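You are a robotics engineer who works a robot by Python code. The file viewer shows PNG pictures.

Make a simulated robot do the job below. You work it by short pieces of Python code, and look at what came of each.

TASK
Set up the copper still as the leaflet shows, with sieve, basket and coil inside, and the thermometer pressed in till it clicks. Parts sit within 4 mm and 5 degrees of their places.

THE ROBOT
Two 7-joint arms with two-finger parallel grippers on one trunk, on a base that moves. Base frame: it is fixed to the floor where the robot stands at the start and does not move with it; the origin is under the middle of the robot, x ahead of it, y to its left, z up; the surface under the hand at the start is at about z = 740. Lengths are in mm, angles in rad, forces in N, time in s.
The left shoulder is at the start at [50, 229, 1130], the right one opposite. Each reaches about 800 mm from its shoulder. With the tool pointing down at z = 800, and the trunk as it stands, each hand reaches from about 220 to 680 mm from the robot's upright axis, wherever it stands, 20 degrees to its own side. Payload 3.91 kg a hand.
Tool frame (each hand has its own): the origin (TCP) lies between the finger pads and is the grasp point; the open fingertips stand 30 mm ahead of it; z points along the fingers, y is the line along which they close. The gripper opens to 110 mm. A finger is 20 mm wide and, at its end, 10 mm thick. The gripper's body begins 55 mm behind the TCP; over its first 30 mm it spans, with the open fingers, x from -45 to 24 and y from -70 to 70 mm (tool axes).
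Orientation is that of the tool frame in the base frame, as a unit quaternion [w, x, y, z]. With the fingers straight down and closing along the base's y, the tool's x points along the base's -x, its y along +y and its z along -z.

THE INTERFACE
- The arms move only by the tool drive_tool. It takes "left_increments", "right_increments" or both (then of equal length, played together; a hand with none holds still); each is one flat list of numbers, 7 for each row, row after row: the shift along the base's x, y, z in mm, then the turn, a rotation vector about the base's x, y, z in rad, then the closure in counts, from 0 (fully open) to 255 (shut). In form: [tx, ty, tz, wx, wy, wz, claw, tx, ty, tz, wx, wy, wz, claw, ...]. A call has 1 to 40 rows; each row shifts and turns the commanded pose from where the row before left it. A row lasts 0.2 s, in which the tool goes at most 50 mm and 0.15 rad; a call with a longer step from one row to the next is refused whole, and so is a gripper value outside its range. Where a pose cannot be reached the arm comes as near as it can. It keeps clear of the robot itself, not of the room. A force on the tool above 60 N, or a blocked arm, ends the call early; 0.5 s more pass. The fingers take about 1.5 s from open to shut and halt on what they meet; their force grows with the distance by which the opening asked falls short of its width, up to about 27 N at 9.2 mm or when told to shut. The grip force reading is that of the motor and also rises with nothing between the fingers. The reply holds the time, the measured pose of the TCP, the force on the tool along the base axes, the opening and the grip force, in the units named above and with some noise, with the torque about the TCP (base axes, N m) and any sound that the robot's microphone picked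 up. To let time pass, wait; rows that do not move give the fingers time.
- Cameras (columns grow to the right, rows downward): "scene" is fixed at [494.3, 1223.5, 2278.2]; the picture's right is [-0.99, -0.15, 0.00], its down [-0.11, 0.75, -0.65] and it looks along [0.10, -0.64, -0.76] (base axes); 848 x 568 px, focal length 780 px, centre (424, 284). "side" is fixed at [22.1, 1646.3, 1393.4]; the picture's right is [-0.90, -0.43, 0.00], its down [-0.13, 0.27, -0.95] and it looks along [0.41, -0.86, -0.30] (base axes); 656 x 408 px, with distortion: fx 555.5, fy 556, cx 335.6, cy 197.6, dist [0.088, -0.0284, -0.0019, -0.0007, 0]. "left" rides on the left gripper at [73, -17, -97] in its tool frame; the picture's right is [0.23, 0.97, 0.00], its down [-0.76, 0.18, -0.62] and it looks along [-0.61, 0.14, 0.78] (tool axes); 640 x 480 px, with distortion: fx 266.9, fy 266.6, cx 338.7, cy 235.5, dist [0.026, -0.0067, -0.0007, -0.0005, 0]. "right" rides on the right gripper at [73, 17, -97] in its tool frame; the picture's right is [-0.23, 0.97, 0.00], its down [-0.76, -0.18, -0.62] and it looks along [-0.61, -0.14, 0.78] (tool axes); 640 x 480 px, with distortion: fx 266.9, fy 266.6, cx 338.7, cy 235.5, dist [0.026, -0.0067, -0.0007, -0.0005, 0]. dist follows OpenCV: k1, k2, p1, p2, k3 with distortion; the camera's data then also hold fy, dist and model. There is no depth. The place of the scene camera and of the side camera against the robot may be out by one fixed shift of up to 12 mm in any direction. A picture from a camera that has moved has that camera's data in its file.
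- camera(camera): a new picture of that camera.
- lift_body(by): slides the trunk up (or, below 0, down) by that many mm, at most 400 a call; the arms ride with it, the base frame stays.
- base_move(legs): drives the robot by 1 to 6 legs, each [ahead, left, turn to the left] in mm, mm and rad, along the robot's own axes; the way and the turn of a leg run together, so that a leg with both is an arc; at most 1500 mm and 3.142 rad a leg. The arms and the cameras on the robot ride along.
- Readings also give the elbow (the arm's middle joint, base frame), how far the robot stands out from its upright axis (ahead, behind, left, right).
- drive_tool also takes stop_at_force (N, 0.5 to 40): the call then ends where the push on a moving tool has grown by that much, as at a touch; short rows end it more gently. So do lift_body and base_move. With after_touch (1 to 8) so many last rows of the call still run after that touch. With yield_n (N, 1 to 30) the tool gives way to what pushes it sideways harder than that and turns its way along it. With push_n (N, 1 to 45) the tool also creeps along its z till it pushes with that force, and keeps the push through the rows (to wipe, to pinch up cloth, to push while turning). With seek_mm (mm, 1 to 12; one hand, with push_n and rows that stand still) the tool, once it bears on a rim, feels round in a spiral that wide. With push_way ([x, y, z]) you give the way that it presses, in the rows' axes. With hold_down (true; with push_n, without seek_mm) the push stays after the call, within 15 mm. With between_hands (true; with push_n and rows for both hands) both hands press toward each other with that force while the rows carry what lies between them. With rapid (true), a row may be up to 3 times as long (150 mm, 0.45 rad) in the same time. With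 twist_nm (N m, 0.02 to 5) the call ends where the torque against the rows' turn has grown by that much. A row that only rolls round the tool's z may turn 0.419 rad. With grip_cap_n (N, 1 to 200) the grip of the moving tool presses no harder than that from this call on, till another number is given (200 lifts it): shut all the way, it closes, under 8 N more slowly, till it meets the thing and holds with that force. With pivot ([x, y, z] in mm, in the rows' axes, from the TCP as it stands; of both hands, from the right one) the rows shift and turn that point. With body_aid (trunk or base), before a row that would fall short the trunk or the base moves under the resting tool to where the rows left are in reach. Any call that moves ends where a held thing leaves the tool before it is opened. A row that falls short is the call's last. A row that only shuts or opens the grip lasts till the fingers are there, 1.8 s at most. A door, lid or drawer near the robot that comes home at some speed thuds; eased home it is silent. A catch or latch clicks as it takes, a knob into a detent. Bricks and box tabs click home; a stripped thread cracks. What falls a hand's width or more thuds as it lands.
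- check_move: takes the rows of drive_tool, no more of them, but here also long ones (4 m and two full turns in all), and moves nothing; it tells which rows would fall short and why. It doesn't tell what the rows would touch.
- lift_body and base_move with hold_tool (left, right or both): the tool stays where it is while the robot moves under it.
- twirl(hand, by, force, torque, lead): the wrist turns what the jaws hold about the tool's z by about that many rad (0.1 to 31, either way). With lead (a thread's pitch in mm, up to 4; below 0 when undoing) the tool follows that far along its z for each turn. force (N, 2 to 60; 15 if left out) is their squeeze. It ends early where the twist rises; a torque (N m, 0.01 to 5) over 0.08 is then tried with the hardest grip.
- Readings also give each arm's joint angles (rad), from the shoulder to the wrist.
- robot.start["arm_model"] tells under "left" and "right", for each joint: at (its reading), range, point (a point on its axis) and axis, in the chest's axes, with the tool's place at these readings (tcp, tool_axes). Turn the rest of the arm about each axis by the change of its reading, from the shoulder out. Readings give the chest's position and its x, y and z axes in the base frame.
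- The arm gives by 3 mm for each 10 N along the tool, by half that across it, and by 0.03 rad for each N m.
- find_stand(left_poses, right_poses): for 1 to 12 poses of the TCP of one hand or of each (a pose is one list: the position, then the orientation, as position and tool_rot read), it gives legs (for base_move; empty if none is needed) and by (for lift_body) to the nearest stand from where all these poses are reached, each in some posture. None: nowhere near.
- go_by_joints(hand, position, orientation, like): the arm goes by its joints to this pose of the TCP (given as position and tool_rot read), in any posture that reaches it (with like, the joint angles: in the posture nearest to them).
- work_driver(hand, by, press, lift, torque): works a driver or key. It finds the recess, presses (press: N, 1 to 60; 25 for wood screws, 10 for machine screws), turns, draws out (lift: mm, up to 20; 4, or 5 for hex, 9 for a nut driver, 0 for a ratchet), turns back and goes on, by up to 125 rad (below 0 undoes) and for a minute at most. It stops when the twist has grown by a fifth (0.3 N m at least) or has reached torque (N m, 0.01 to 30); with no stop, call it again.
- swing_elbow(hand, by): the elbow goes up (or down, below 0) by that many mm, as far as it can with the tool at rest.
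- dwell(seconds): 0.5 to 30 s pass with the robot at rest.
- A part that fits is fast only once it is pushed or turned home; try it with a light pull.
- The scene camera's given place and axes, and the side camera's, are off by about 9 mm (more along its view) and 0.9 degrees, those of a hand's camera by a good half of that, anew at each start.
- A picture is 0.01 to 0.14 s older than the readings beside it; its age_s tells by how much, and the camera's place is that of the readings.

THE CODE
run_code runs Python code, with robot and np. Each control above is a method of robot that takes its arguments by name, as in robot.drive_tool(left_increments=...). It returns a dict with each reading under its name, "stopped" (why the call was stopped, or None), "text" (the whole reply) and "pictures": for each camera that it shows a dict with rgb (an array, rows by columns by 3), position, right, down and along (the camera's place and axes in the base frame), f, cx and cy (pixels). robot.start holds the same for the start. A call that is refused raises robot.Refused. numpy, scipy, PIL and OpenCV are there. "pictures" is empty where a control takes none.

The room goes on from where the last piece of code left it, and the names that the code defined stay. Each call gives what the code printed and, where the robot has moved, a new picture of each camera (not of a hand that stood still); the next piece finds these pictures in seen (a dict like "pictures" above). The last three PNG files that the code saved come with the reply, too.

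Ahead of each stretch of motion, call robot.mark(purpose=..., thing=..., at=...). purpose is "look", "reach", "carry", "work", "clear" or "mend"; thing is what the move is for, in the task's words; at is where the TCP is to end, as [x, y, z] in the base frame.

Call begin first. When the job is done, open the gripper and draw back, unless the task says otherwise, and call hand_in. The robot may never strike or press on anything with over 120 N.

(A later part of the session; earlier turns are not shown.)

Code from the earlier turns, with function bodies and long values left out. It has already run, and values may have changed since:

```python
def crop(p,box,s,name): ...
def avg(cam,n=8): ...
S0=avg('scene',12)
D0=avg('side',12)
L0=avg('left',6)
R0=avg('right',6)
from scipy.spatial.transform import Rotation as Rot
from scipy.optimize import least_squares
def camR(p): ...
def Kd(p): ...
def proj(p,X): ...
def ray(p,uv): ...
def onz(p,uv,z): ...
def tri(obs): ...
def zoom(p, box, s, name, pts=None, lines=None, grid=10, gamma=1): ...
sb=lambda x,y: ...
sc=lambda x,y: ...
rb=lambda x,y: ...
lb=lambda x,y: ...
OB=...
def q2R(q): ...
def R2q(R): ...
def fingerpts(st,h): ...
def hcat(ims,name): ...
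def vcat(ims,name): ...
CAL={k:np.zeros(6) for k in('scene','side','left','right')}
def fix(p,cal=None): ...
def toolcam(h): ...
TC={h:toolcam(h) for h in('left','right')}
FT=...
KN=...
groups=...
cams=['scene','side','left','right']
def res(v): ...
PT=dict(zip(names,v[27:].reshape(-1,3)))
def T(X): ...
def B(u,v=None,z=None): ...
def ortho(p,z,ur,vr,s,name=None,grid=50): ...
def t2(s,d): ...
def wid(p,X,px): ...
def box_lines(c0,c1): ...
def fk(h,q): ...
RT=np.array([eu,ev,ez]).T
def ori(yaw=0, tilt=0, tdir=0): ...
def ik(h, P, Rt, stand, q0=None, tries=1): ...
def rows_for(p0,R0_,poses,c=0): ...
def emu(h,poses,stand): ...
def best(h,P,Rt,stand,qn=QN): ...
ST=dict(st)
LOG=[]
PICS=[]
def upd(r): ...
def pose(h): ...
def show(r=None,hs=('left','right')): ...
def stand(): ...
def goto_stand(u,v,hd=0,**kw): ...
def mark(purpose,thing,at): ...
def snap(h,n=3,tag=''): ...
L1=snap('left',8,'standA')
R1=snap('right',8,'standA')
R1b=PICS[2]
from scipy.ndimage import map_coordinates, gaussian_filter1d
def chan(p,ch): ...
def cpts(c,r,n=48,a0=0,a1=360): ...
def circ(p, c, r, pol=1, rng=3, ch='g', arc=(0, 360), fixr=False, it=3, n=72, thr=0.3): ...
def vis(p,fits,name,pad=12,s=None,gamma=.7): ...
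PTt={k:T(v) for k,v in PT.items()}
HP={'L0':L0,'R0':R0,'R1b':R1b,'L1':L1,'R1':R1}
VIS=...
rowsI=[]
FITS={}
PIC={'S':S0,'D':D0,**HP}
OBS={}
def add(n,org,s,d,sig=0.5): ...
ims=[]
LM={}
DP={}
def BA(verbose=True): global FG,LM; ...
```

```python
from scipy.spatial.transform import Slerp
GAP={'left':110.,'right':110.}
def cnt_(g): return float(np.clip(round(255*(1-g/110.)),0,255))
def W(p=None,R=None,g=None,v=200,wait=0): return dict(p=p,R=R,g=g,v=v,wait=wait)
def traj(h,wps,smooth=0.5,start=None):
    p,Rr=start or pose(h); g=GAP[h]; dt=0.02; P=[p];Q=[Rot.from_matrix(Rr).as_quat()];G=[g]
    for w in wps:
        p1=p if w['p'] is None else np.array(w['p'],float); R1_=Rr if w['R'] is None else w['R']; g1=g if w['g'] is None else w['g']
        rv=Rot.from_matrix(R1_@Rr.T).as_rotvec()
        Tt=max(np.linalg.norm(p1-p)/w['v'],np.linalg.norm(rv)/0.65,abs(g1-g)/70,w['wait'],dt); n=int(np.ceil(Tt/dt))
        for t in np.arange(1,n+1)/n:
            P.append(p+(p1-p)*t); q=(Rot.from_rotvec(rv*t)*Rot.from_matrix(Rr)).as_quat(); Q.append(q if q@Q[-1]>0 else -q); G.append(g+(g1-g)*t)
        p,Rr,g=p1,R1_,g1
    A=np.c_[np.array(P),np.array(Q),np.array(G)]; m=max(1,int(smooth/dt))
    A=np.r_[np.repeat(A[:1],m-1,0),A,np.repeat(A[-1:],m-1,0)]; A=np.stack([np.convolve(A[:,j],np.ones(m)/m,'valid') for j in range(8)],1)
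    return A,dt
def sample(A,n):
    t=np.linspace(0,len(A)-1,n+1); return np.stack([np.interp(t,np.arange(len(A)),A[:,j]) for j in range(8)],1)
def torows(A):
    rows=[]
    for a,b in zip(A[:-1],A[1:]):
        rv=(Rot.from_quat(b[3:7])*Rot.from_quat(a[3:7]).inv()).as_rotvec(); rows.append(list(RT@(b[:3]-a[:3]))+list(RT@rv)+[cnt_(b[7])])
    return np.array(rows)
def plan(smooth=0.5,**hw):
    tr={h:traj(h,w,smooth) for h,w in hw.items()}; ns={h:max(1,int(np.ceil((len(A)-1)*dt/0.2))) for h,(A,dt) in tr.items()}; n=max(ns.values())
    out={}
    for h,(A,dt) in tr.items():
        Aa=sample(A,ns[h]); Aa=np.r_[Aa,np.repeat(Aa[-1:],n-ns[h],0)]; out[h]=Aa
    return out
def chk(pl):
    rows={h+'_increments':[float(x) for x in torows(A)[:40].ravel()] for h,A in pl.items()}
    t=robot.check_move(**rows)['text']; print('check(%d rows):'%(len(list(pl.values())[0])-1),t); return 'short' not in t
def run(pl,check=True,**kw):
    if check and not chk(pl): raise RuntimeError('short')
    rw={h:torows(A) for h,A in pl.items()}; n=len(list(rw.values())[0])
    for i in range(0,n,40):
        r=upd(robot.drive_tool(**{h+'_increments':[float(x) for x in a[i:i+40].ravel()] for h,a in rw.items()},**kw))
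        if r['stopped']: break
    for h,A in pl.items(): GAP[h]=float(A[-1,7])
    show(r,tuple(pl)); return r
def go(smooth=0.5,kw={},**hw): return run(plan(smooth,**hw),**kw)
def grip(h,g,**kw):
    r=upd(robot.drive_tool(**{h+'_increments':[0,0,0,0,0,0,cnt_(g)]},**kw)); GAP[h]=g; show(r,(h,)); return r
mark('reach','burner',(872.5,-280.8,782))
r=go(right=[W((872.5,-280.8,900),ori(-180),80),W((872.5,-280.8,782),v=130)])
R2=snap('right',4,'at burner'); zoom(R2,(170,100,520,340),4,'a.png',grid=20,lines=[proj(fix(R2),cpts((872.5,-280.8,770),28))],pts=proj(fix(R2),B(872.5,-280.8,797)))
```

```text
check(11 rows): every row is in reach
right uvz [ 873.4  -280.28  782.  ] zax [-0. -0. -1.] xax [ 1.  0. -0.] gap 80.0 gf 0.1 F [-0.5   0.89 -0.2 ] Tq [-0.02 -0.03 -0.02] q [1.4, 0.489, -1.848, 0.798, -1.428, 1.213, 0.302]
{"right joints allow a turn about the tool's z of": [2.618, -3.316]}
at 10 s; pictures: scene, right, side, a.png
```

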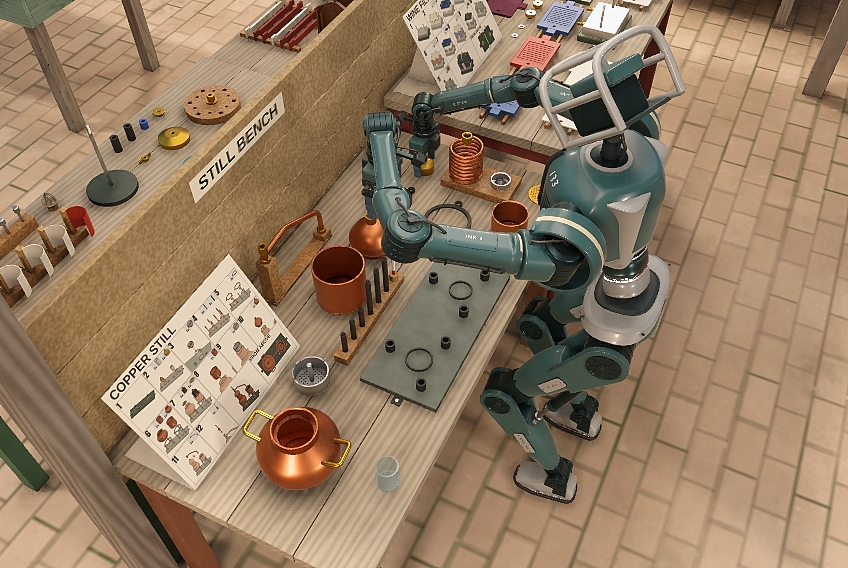

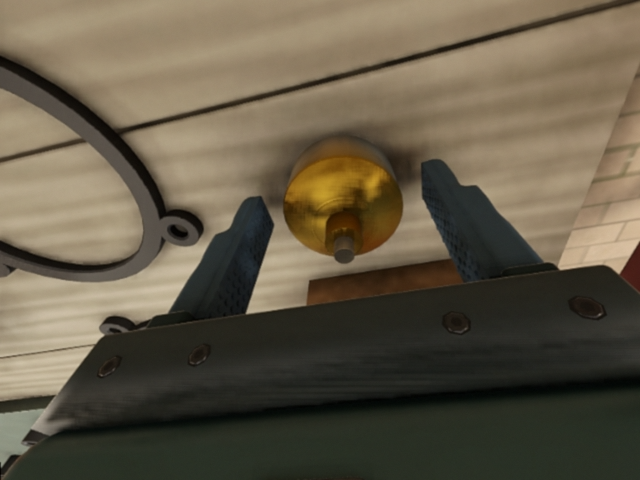

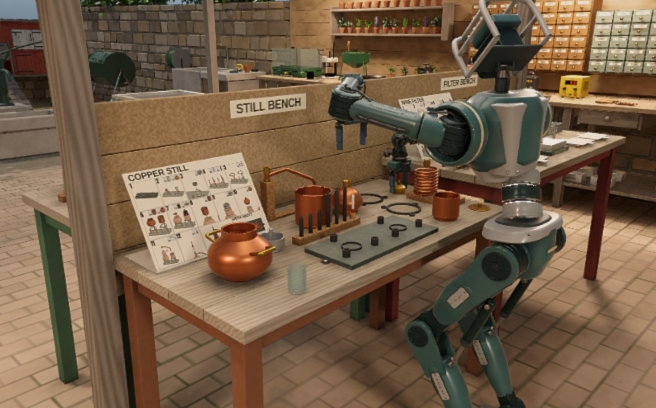

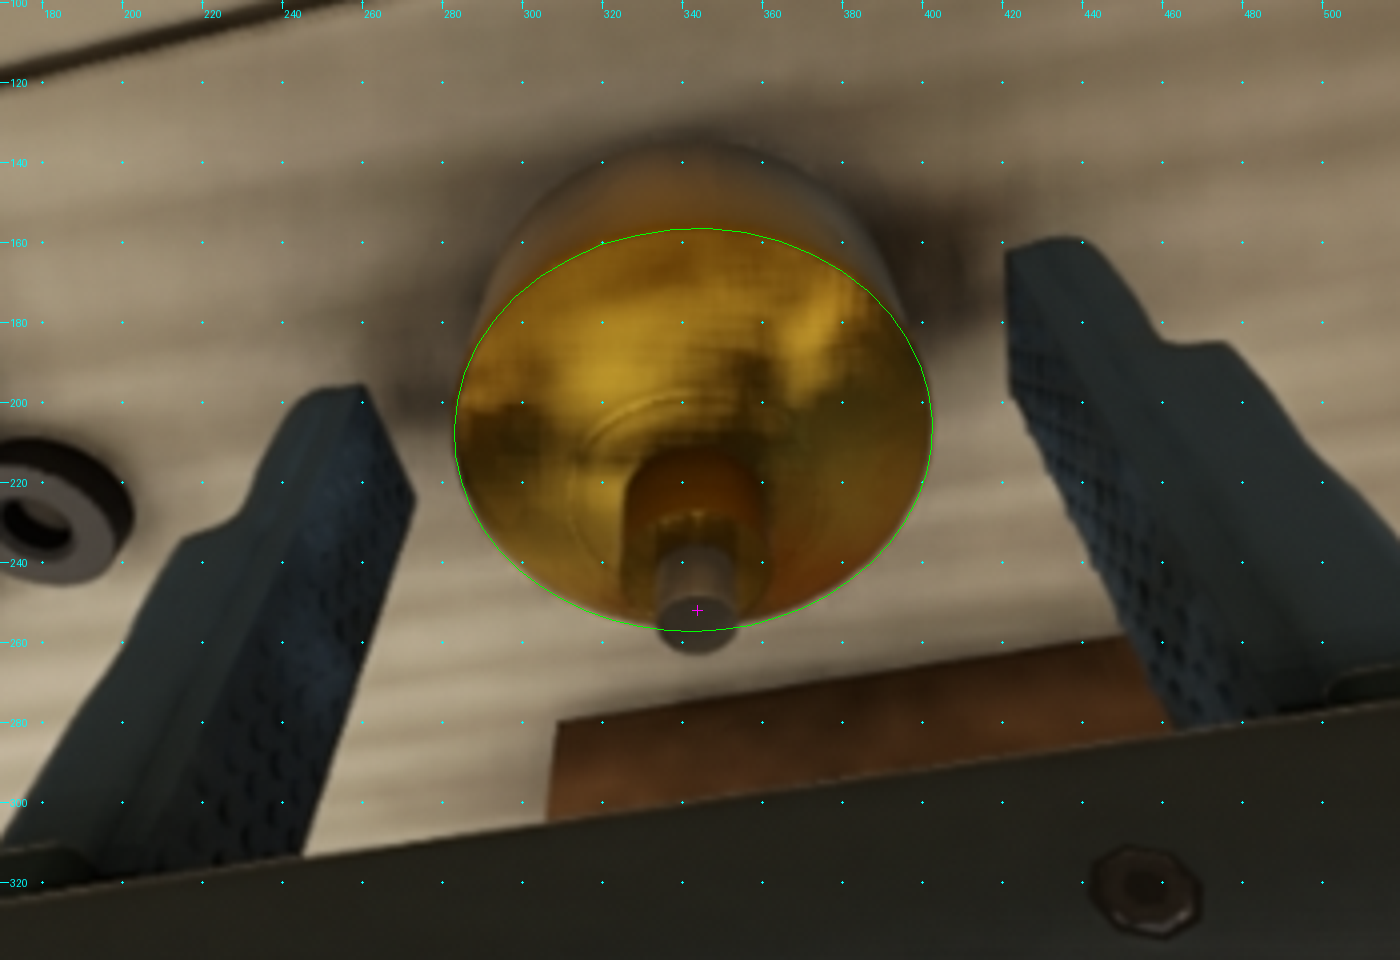

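```python
r=grip('right',0)
R3=snap('right',3,'burner held'); gb=pose('right')[0].copy()
mark('carry','burner',(578.7,353.6,797))
pl=plan(right=[W((872.5,-280.8,830),v=120),W((860,-240,960)),W((640,60,960),ori(-135)),W((592,178,890),ori(-120))],
        left=[W((517,483,950),ori(150),80)])
r=run(pl)
```

```text
right uvz [ 873.49 -280.25  781.9 ] zax [-0. -0. -1.] xax [ 1.  0. -0.] gap 55.7 gf 27.6 F [-0.38 -0.44 -0.1 ] Tq [-0.   -0.02 -0.02] q [1.4, 0.489, -1.848, 0.798, -1.429, 1.213, 0.302]
{'left_mean force': [-0.09, 0.05, 0.04], 'right_mean force': [-0.07, -0.08, -0.33], "right joints allow a turn about the tool's z of": [2.618, -3.316]}
check(23 rows): every row is in reach
STOPPED: stopped in row 9 (right hand): the held thing left the tool; the commanded pose is now the measured one
right uvz [ 857.5  -240.86  944.1 ] zax [ 0.01 -0.   -1.  ] xax [1.   0.02 0.01] gap 0.7 gf 0.1 F [-0.29 -0.41  1.1 ] Tq [ 0.02 -0.04 -0.01] q [1.707, 0.59, -1.822, 1.147, -1.401, 1.456, 0.517]
left uvz [ 700.6   234.94 1020.7 ] zax [ 0.  0. -1.] xax [-0.76 -0.65 -0.  ] gap 99.7 gf 0.0 F [-0.19  0.25 -0.7 ] Tq [-0.02 -0.04  0.  ] q [1.84, 0.909, -1.653, 1.901, -1.375, 1.644, -1.447]
{"left joints allow a turn about the tool's z of": [1.571, -4.538], "right joints allow a turn about the tool's z of": [2.443, -3.491], 'heard': 'thud', 'stopped in row 9 (right hand)': 'the held thing left the tool; the commanded pose is now the measured one'}
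at 13 s; pictures: scene, right, left, side
```

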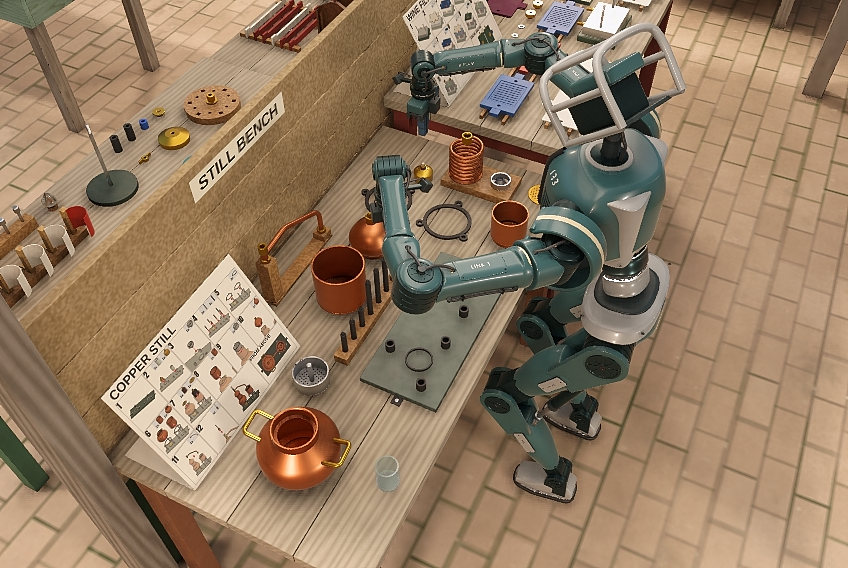

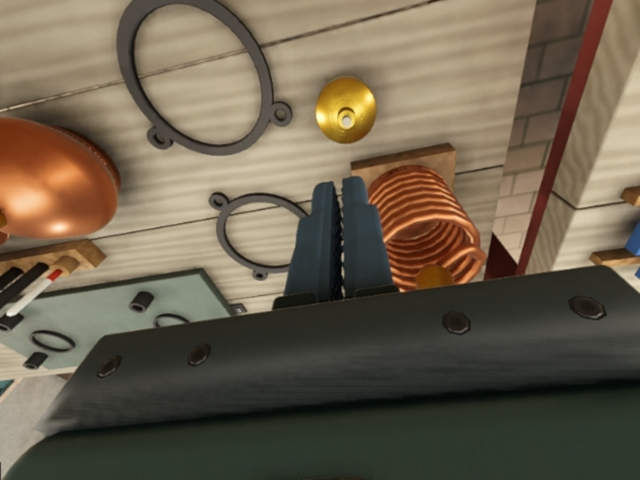

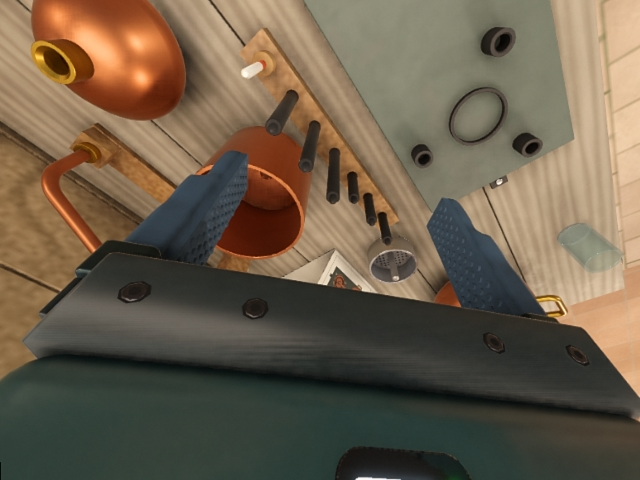

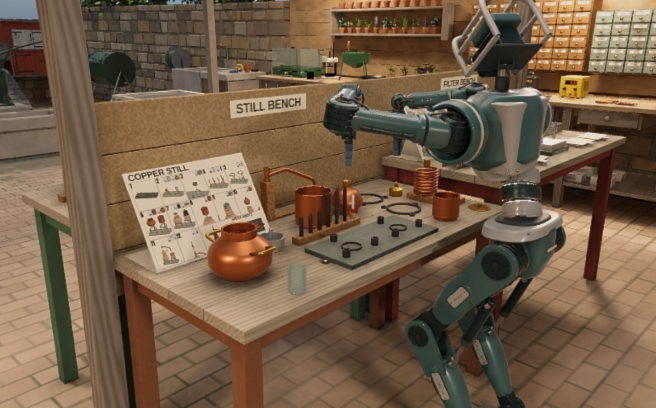

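```python
print(torows(pl['right'])[:10])
R4=snap('right',6,'after drop'); L2=snap('left',6,'mid')
hcat([zoom(R3,(230,110,460,300),4.5,None,grid=20,gamma=.6),zoom(R4,(290,60,410,220),5.3,None,grid=20,gamma=.7)],'a.png')
S1=snap('scene',6); D1=snap('side',6)
hcat([zoom(S1,(400,145,450,195),14,None),zoom(D1,(375,165,425,215),14,None)],'b.png')
print(LOG[-1]['text'])
```

```text
[[ -0.11  -0.02   4.66   0.     0.     0.   255.  ]
 [ -0.3   -0.06  13.08   0.     0.     0.   255.  ]
 [ -0.38   1.59  22.62   0.     0.     0.   255.  ]
 [ -0.15   6.07  29.11   0.     0.     0.   255.  ]
 [  0.11  10.44  34.17   0.     0.     0.   255.  ]
 [  0.07  11.9   35.31   0.    -0.     0.   255.  ]
 [ -3.13  18.35  25.89   0.    -0.     0.02 255.  ]
 [ -7.79  27.69  12.2    0.    -0.     0.05 255.  ]
 [-11.58  35.31   1.05   0.    -0.     0.08 255.  ]
 [-11.94  36.03   0.     0.    -0.     0.08 255.  ]]
time_s: 12.9
left_position: [738.9, 8.0, 1020.7]
left_tool_rot: [0.001, -0.195, 0.981, 0.001]
left_contact_force: [-0.1, 0.3, -0.7]
left_ft_torque: [-0.03, -0.03, 0.0]
left_finger_gap: 99.7
left_gripper_force: 0.0
left_joint angles: [1.84, 0.909, -1.653, 1.901, -1.375, 1.644, -1.447]
left_elbow: [640.6, 290.0, 1183.7]
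right_position: [741.8, -493.0, 944.1]
right_tool_rot: [0.003, 0.989, -0.146, 0.003]
right_contact_force: [-0.4, -0.3, 1.1]
right_ft_torque: [0.01, -0.05, -0.01]
right_finger_gap: 0.7
right_gripper_force: 0.1
right_joint angles: [1.707, 0.59, -1.822, 1.147, -1.401, 1.456, 0.517]
right_elbow: [442.4, -537.4, 1161.5]
left joints allow a turn about the tool's z of: [1.571, -4.538]
right joints allow a turn about the tool's z of: [2.443, -3.491]
trunk travel left (down, up): [-352.0, 151.0]
robot x, y, heading: [260.0, -72.7, -0.313]
stands out: [685.0, 295.0, 525.0, 453.0]
chest position: [262.2, -73.1, 1131.6]
chest axes: [[0.9518, -0.3068, 0.0003], [0.3068, 0.9518, -0.0002], [-0.0002, 0.0003, 1.0]]
heard: thud
stopped in row 9 (right hand): the held thing left the tool; the commanded pose is now the measured one
at 13 s; pictures: a.png, b.png
```

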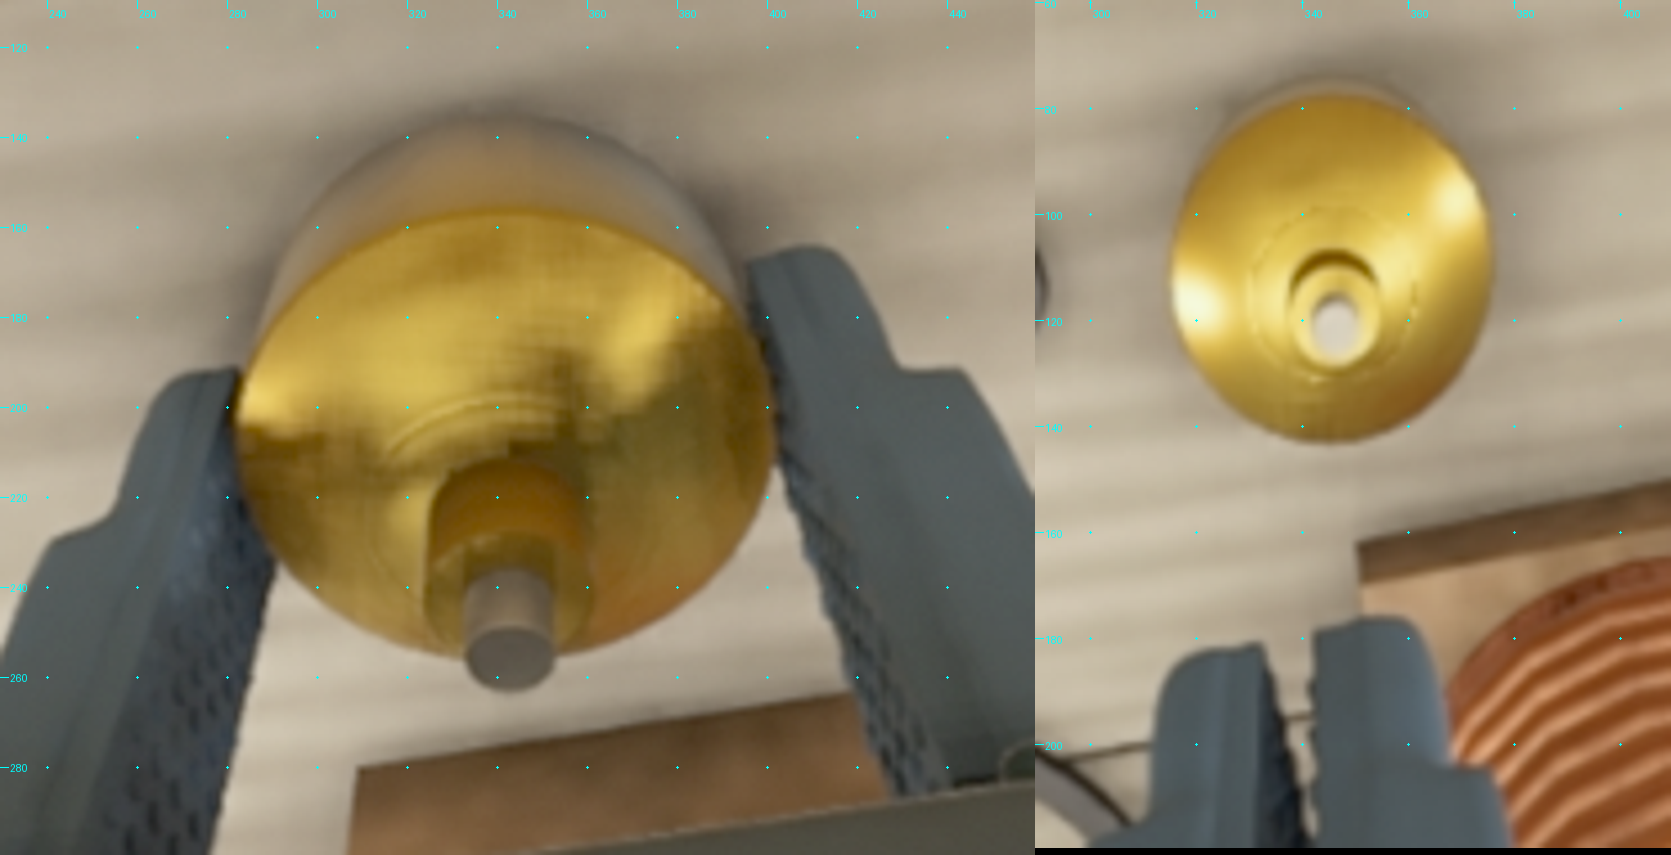

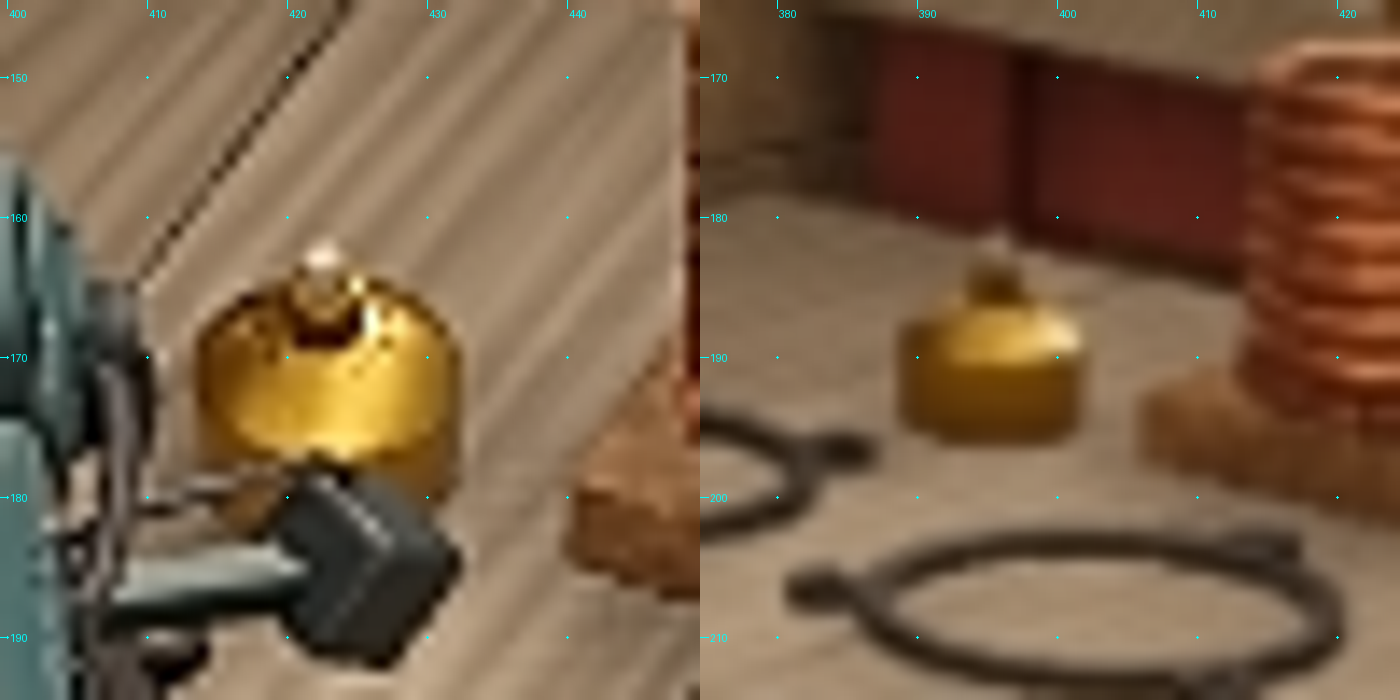

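```python
f=circ(fix(R4),(866,-250,770),28,-1,6,'sat'); print(f['c'],f['r'],f['frac']); 
print(T(onz(fix(R4),(346.3,121.5),799)))
vis(fix(R4),[f],'a.png',s=6)
bc=f['c']
if f['frac']>0.6 and abs(f['r']-28)<1.5:
    mark('mend','burner',(bc[0],bc[1],779))
    go(right=[W((bc[0],bc[1],860),ori(-180),80,v=120),W((bc[0]-0.5,bc[1],779),v=110)])
    R5=snap('right',3,'at burner 2'); f2=circ(fix(R5),bc,28,-1,3,'sat'); print(f2['c'],f2['r'],f2['frac'])
    vis(fix(R5),[f2],'b.png',s=5,pad=50)
```

```text
[ 862.31 -245.88  770.  ] 27.976149915084076 0.7916666666666666
[ 861.97 -245.87  799.  ]
check(12 rows): every row is in reach
right uvz [ 861.01 -243.93  779.7 ] zax [ 0.  0. -1.] xax [ 1.   -0.01  0.  ] gap 79.6 gf 0.1 F [ 0.44 -0.07  0.2 ] Tq [0.01 0.03 0.02] q [1.4, 0.485, -1.852, 0.92, -1.471, 1.194, 0.443]
{"right joints allow a turn about the tool's z of": [2.618, -3.316]}
[ 860.86 -246.2   770.  ] 28.186081388552992 0.9305555555555556
at 16 s; pictures: scene, right, side, a.png, b.png
```

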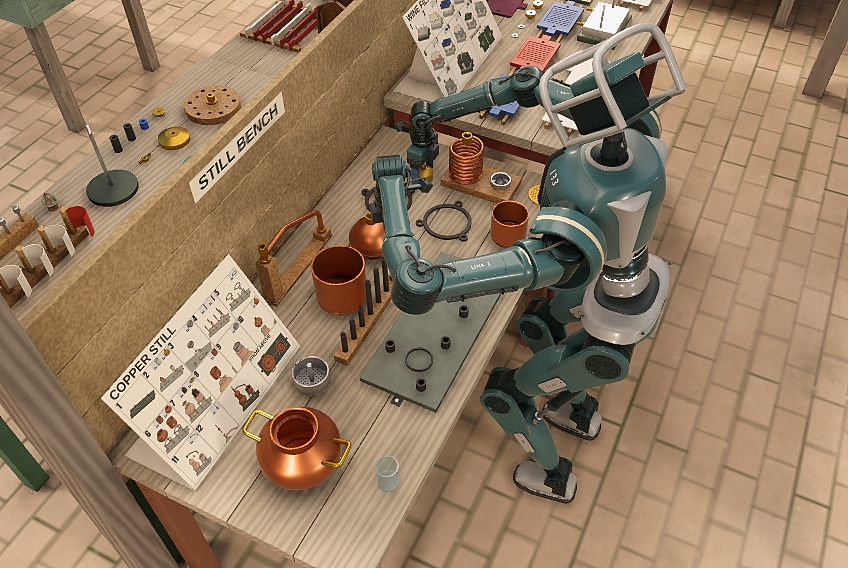

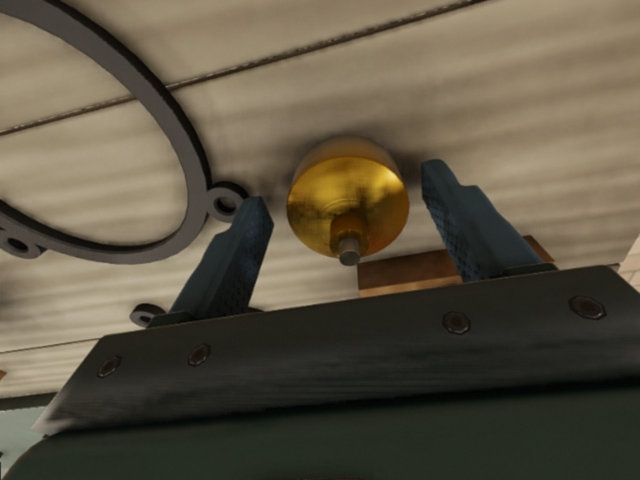

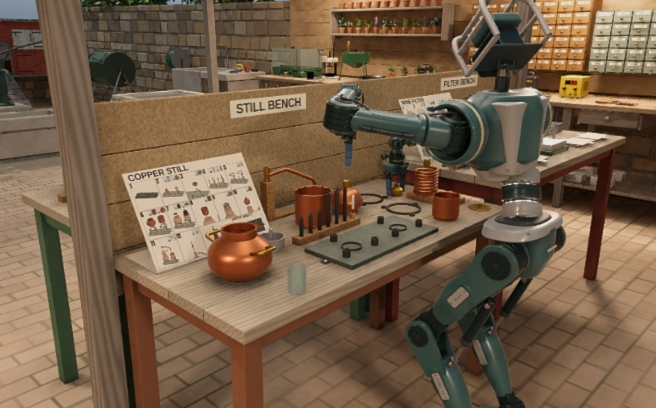

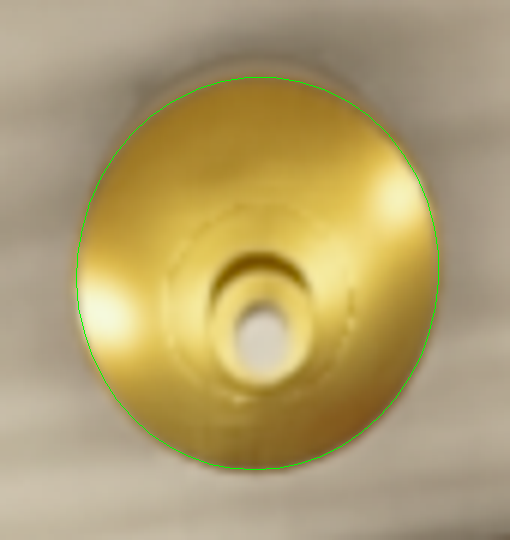

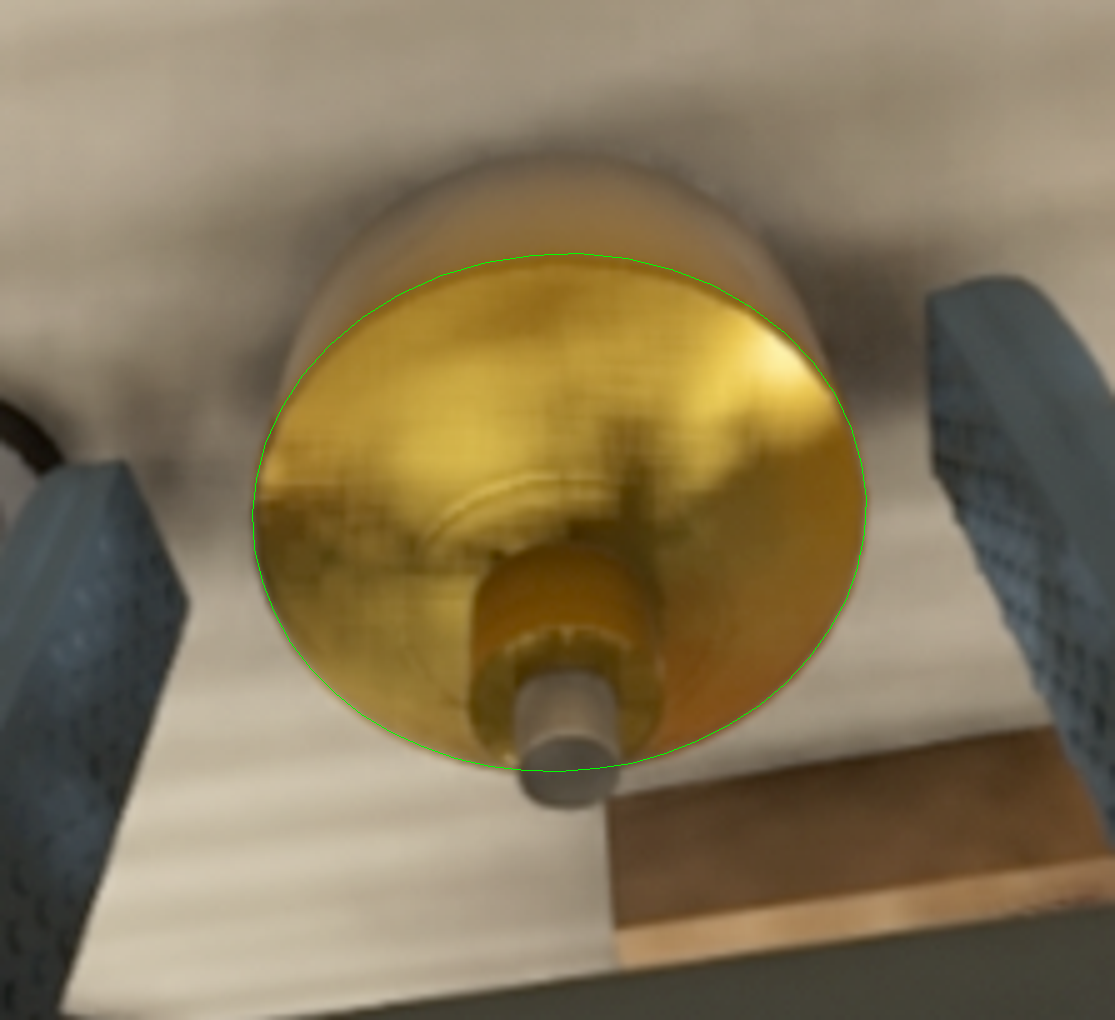

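```python
def closeat(h,p,g=0,R=None,**kw):
    p0,R0_=pose(h); d=RT@(np.array(p,float)-p0); rv=RT@Rot.from_matrix(R@R0_.T).as_rotvec() if R is not None else np.zeros(3)
    rows=[*(d/2),*(rv/2),cnt_(GAP[h]),*(d/2),*(rv/2),cnt_(GAP[h]),0,0,0,0,0,0,cnt_(g)] if (np.linalg.norm(d)>0.4 or np.linalg.norm(rv)>.004) else [0,0,0,0,0,0,cnt_(g)]
    r=upd(robot.drive_tool(**{h+'_increments':[float(x) for x in rows]},**kw)); GAP[h]=g; show(r,(h,)); return r
r=closeat('right',(861,-246.2,778))
R6=snap('right',3,'burner held 2'); gb=pose('right')[0].copy()
def step(h,d,n=3,still=0,rv=(0,0,0),**kw):
    d=RT@np.array(d,float)/n; w=RT@np.array(rv,float)/n; rows=[*d,*w,cnt_(GAP[h])]*n+[0,0,0,0,0,0,cnt_(GAP[h])]*still
    r=upd(robot.drive_tool(**{h+'_increments':[float(x) for x in rows]},**kw)); show(r,(h,)); return r
r=step('right',(0,0,15),3,4)
R7=snap('right',3,'burner lifted')
hcat([zoom(R6,(240,110,450,290),4,None,grid=20,gamma=.7),zoom(R7,(240,110,450,290),4,None,grid=20,gamma=.7)],'a.png')
```

```text
right uvz [ 860.19 -247.56  775.4 ] zax [-0.  0. -1.] xax [ 1.   -0.01 -0.  ] gap 55.0 gf 26.9 F [ 0.13  0.25 -0.8 ] Tq [ 0.   -0.04 -0.02] q [1.396, 0.49, -1.852, 0.918, -1.471, 1.187, 0.438]
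{"right joints allow a turn about the tool's z of": [2.618, -3.316]}
right uvz [ 862.16 -246.19  790.8 ] zax [-0.  0. -1.] xax [ 1.   -0.01 -0.  ] gap 55.0 gf 26.6 F [-0.03 -0.22 -1.  ] Tq [ 0.02  0.01 -0.02] q [1.422, 0.503, -1.848, 0.946, -1.47, 1.213, 0.449]
{'left_mean force': [-0.29, -0.05, -0.1], 'right_mean force': [0.05, 0.1, -0.97], "right joints allow a turn about the tool's z of": [2.618, -3.316]}
at 19 s; pictures: scene, right, side, a.png
```

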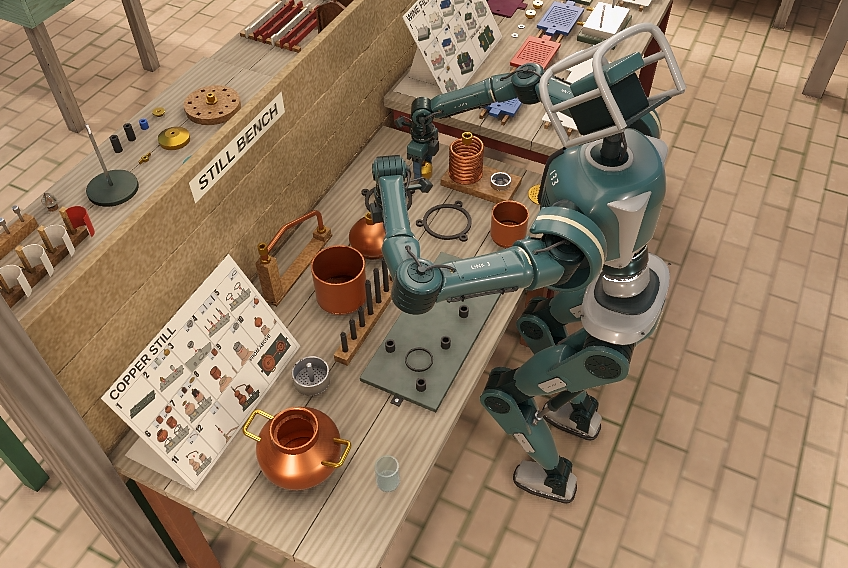

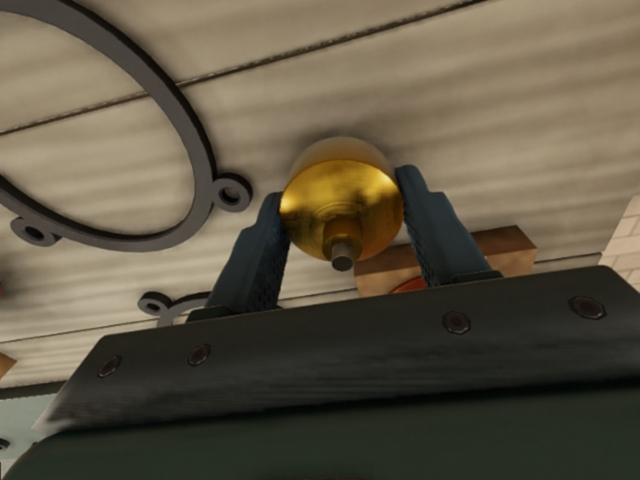

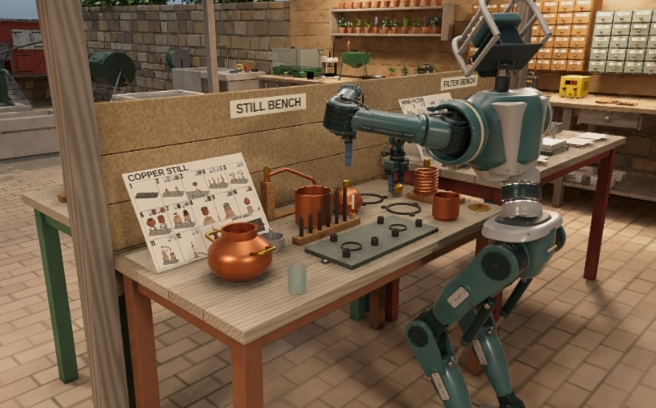

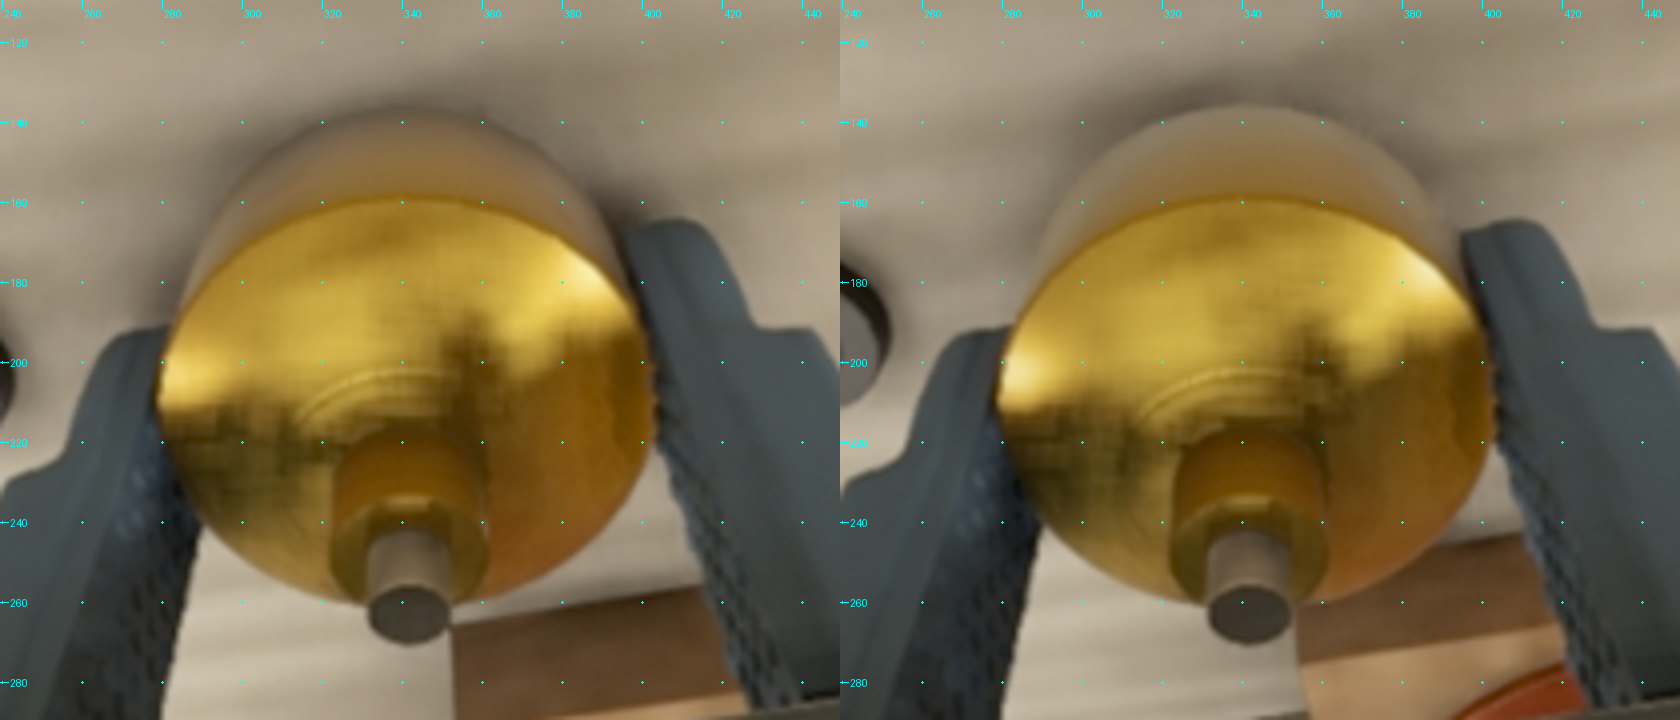

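```python
for p in PICS:
    Rt=q2R(p['trot']); c=Rt.T@(p['position']-p['tcp']); Rc=camR(p)@Rt
    print(p['cam'],p['tag'],c,np.round(Rc[0],4)*1000,np.round(Rc[2],4)*1000,p['age_s'])
for l in LOG: print(l['time_s'],T(l['right_position']),T(l['chest position']),l['robot x, y, heading'],l['right_finger_gap'])
```

```text
left start [ 73.5 -17.3 -96.6] [228.6 973.5  -1.1] [-607.7  143.6  781.1] 0.037
right start [ 73.7   17.81 -97.14] [-227.2  973.9   -2.2] [-606.2 -139.6  783. ] 0.034
right turned [ 71.64  17.35 -98.42] [-227.3  973.8    2.2] [-604.1 -142.8  784. ] 0.048
left standA [ 73.79 -15.81 -94.9 ] [226.8 973.9   0. ] [-606.7  141.3  782.3] 0.022
right standA [  73.82   16.24 -100.14] [-227.3  973.8   -0.8] [-607.8 -141.2  781.4] 0.019
right at burner [ 73.03  17.12 -98.68] [-226.8  974.     0.6] [-606.4 -141.7  782.5] 0.023
right burner held [ 73.03  17.12 -98.78] [-226.5  974.     0.3] [-606.2 -141.2  782.7] 0.044
right after drop [ 72.65  15.43 -97.73] [-228.8  973.5    0.5] [-606.1 -142.9  782.4] 0.03
left mid [ 72.48 -15.75 -95.5 ] [227.6 973.8  -0. ] [-607.3  142.   781.7] 0.034
right at burner 2 [ 72.95  16.42 -99.  ] [-226.9  973.9   -1.4] [-608.1 -140.5  781.3] 0.039
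right burner held 2 [  73.86   16.54 -100.86] [-223.8  974.6    0.1] [-605.9 -139.2  783.3] 0.031
right burner lifted [ 73.11  16.48 -99.06] [-227.5  973.8   -1.2] [-605.9 -140.6  783. ] 0.036
4.8 [ 636.48  -99.82 1041.  ] [  -0.09    0.92 1130.1 ] [-0.9, -1.6, 0.001] 110.3
7.0 [ 845.8 -278.8 1039.7] [ 271.78   10.74 1128.9 ] [259.5, -72.3, -0.311] 110.3
9.6 [ 873.4  -280.28  782.  ] [ 272.06   10.83 1129.  ] [259.9, -72.5, -0.313] 80.0
10.8 [ 873.49 -280.25  781.9 ] [ 272.06   10.83 1128.9 ] [259.9, -72.5, -0.313] 55.7
12.9 [ 857.5  -240.86  944.1 ] [ 271.97   11.11 1131.6 ] [260.0, -72.7, -0.313] 0.7
15.7 [ 861.01 -243.93  779.7 ] [ 272.13   10.96 1131.6 ] [259.9, -72.5, -0.313] 79.6
17.4 [ 860.19 -247.56  775.4 ] [ 272.1    11.05 1131.6 ] [259.9, -72.5, -0.313] 55.0
18.9 [ 862.16 -246.19  790.8 ] [ 272.22   10.99 1131.6 ] [259.9, -72.5, -0.313] 55.0
at 19 s; pictures: none, as the robot has not moved
```

```python
print(r['pictures'].keys())
print('R7',R7['position'],'seen',seen['right']['position'], 'reply',{k:v['position'] for k,v in r['pictures'].items()})
print(robot.camera(camera='right')['pictures']['right']['position'])
print(ST['right_position'],ST['right_tool_rot'],ST['right_joint angles'])
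r=upd(robot.dwell(seconds=0.5)); print(r['text'])
print(robot.camera(camera='right')['pictures']['right']['position'])
def fkw(h):
    p,Rr,_=fk(h,ST[h+'_joint angles']); A=np.array(ST['chest axes']).T; return A@p+ST['chest position'],A@Rr
for l in LOG:
    p,Rr,_=fk('right',l['right_joint angles']); A=np.array(l['chest axes']).T; print(l['time_s'],T(A@p+l['chest position']-l['right_position']))
```

```text
dict_keys([])
R7 [ 808.8 -538.3  889.8] seen [ 808.8 -538.3  889.8] reply {}
[ 808.8 -538.3  889.8]
[744.6, -499.5, 790.8] [-0.001, 0.987, -0.159, 0.0] [1.422, 0.503, -1.848, 0.946, -1.47, 1.213, 0.449]
time_s: 19.4
left_position: [739.1, 8.0, 1020.6]
left_tool_rot: [0.001, -0.195, 0.981, 0.001]
left_contact_force: [-0.1, 0.2, 0.4]
left_mean force: [0.14, 0.18, -0.26]
left_ft_torque: [-0.02, 0.0, 0.01]
left_finger_gap: 98.8
left_gripper_force: 0.1
left_joint angles: [1.84, 0.909, -1.653, 1.901, -1.375, 1.644, -1.447]
left_elbow: [640.6, 290.0, 1183.7]
right_position: [744.6, -499.3, 790.7]
right_tool_rot: [-0.001, 0.987, -0.159, 0.0]
right_contact_force: [0.9, 0.6, -0.5]
right_mean force: [0.17, -0.31, -1.28]
right_ft_torque: [0.03, 0.0, 0.02]
right_finger_gap: 55.0
right_gripper_force: 27.4
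right_joint angles: [1.422, 0.503, -1.848, 0.946, -1.47, 1.213, 0.449]
right_elbow: [461.8, -515.5, 1080.8]
trunk travel left (down, up): [-352.0, 151.0]
robot x, y, heading: [259.9, -72.5, -0.313]
stands out: [691.0, 295.0, 525.0, 428.0]
chest position: [262.4, -73.3, 1131.6]
chest axes: [[0.9518, -0.3067, -0.0001], [0.3067, 0.9518, 0.0], [0.0001, -0.0001, 1.0]]
[ 808.8 -538.1  889.6]
4.8 [ 0.39 -0.14  0.72]
7.0 [ 1.61 -0.29  0.2 ]
9.6 [ 0.91 -0.91  0.39]
10.8 [ 0.87 -1.11  0.39]
12.9 [-0.43  1.08 -0.72]
15.7 [ 0.85 -0.67 -0.65]
17.4 [ 1.63 -0.01  1.59]
18.9 [-0.14 -0.93  0.17]
19.4 [-0.08 -1.12  0.27]
at 19 s; pictures: scene, side
```

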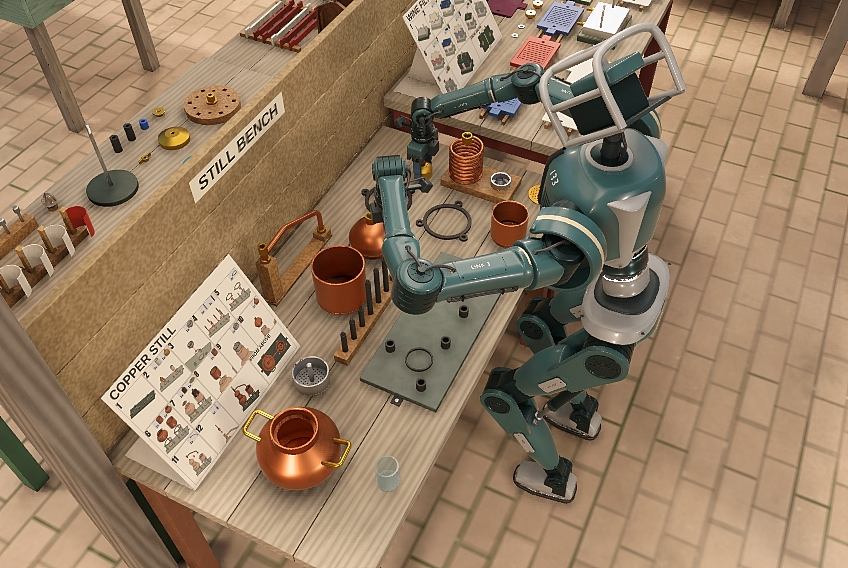

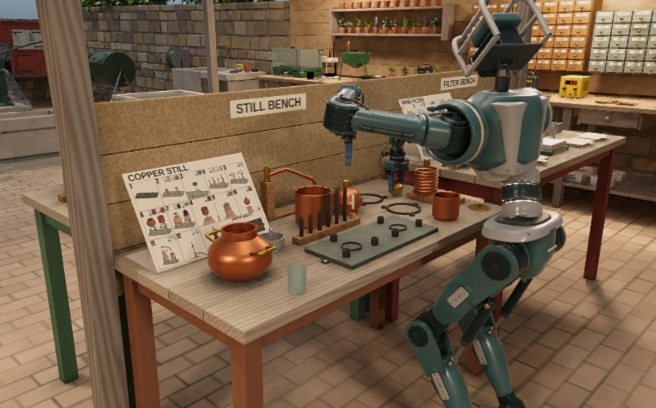

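```python
def hp(p):
    t=TC[p['cam']]; Rt=camR(p).T@camR(t); return T(p['position']-Rt@t['position']), RT.T@Rt
def pose(h):
    p=robot.camera(camera=h)['pictures'][h]; p['cam']=h; return hp(p)
print(pose('right'),pose('left'))
mark('carry','burner',(578.7,353.6,791))
pl=plan(0.7,right=[W((855,-235,825),v=80),W((720,-80,835),ori(-160),v=130),W((605,50,835),ori(-135),v=130),W((592,178,835),ori(-120),v=130)],
        left=[W((517,483,950),ori(150),80)])
r=run(pl)
```

```text
(array([ 861.91, -245.43,  792.73]), array([[ 1.  , -0.01,  0.  ],
       [-0.01, -1.  ,  0.  ],
       [ 0.  , -0.  , -1.  ]])) (array([ 700.61,  236.76, 1019.33]), array([[-0.76, -0.65,  0.  ],
       [-0.65,  0.76,  0.  ],
       [-0.  ,  0.  , -1.  ]]))
check(26 rows): every row is in reach
right uvz [591.07 177.01 834.43] zax [-0.   -0.01 -1.  ] xax [ 0.5   0.87 -0.01] gap 55.0 gf 27.0 F [-0.19  0.25 -1.9 ] Tq [-0.01  0.01 -0.04] q [1.477, -0.281, -1.838, 1.41, -1.618, 1.325, 0.663]
left uvz [517.29 481.55 950.6 ] zax [ 0.  0. -1.] xax [ 0.86 -0.5   0.  ] gap 80.0 gf 0.0 F [ 0.03 -0.41  0.3 ] Tq [ 0.    0.   -0.01] q [1.829, 1.967, -1.719, 2.21, -1.599, 1.7, -0.281]
{"left joints allow a turn about the tool's z of": [2.618, -3.142], "right joints allow a turn about the tool's z of": [2.269, -3.665]}
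at 25 s; pictures: scene, right, left, side
```

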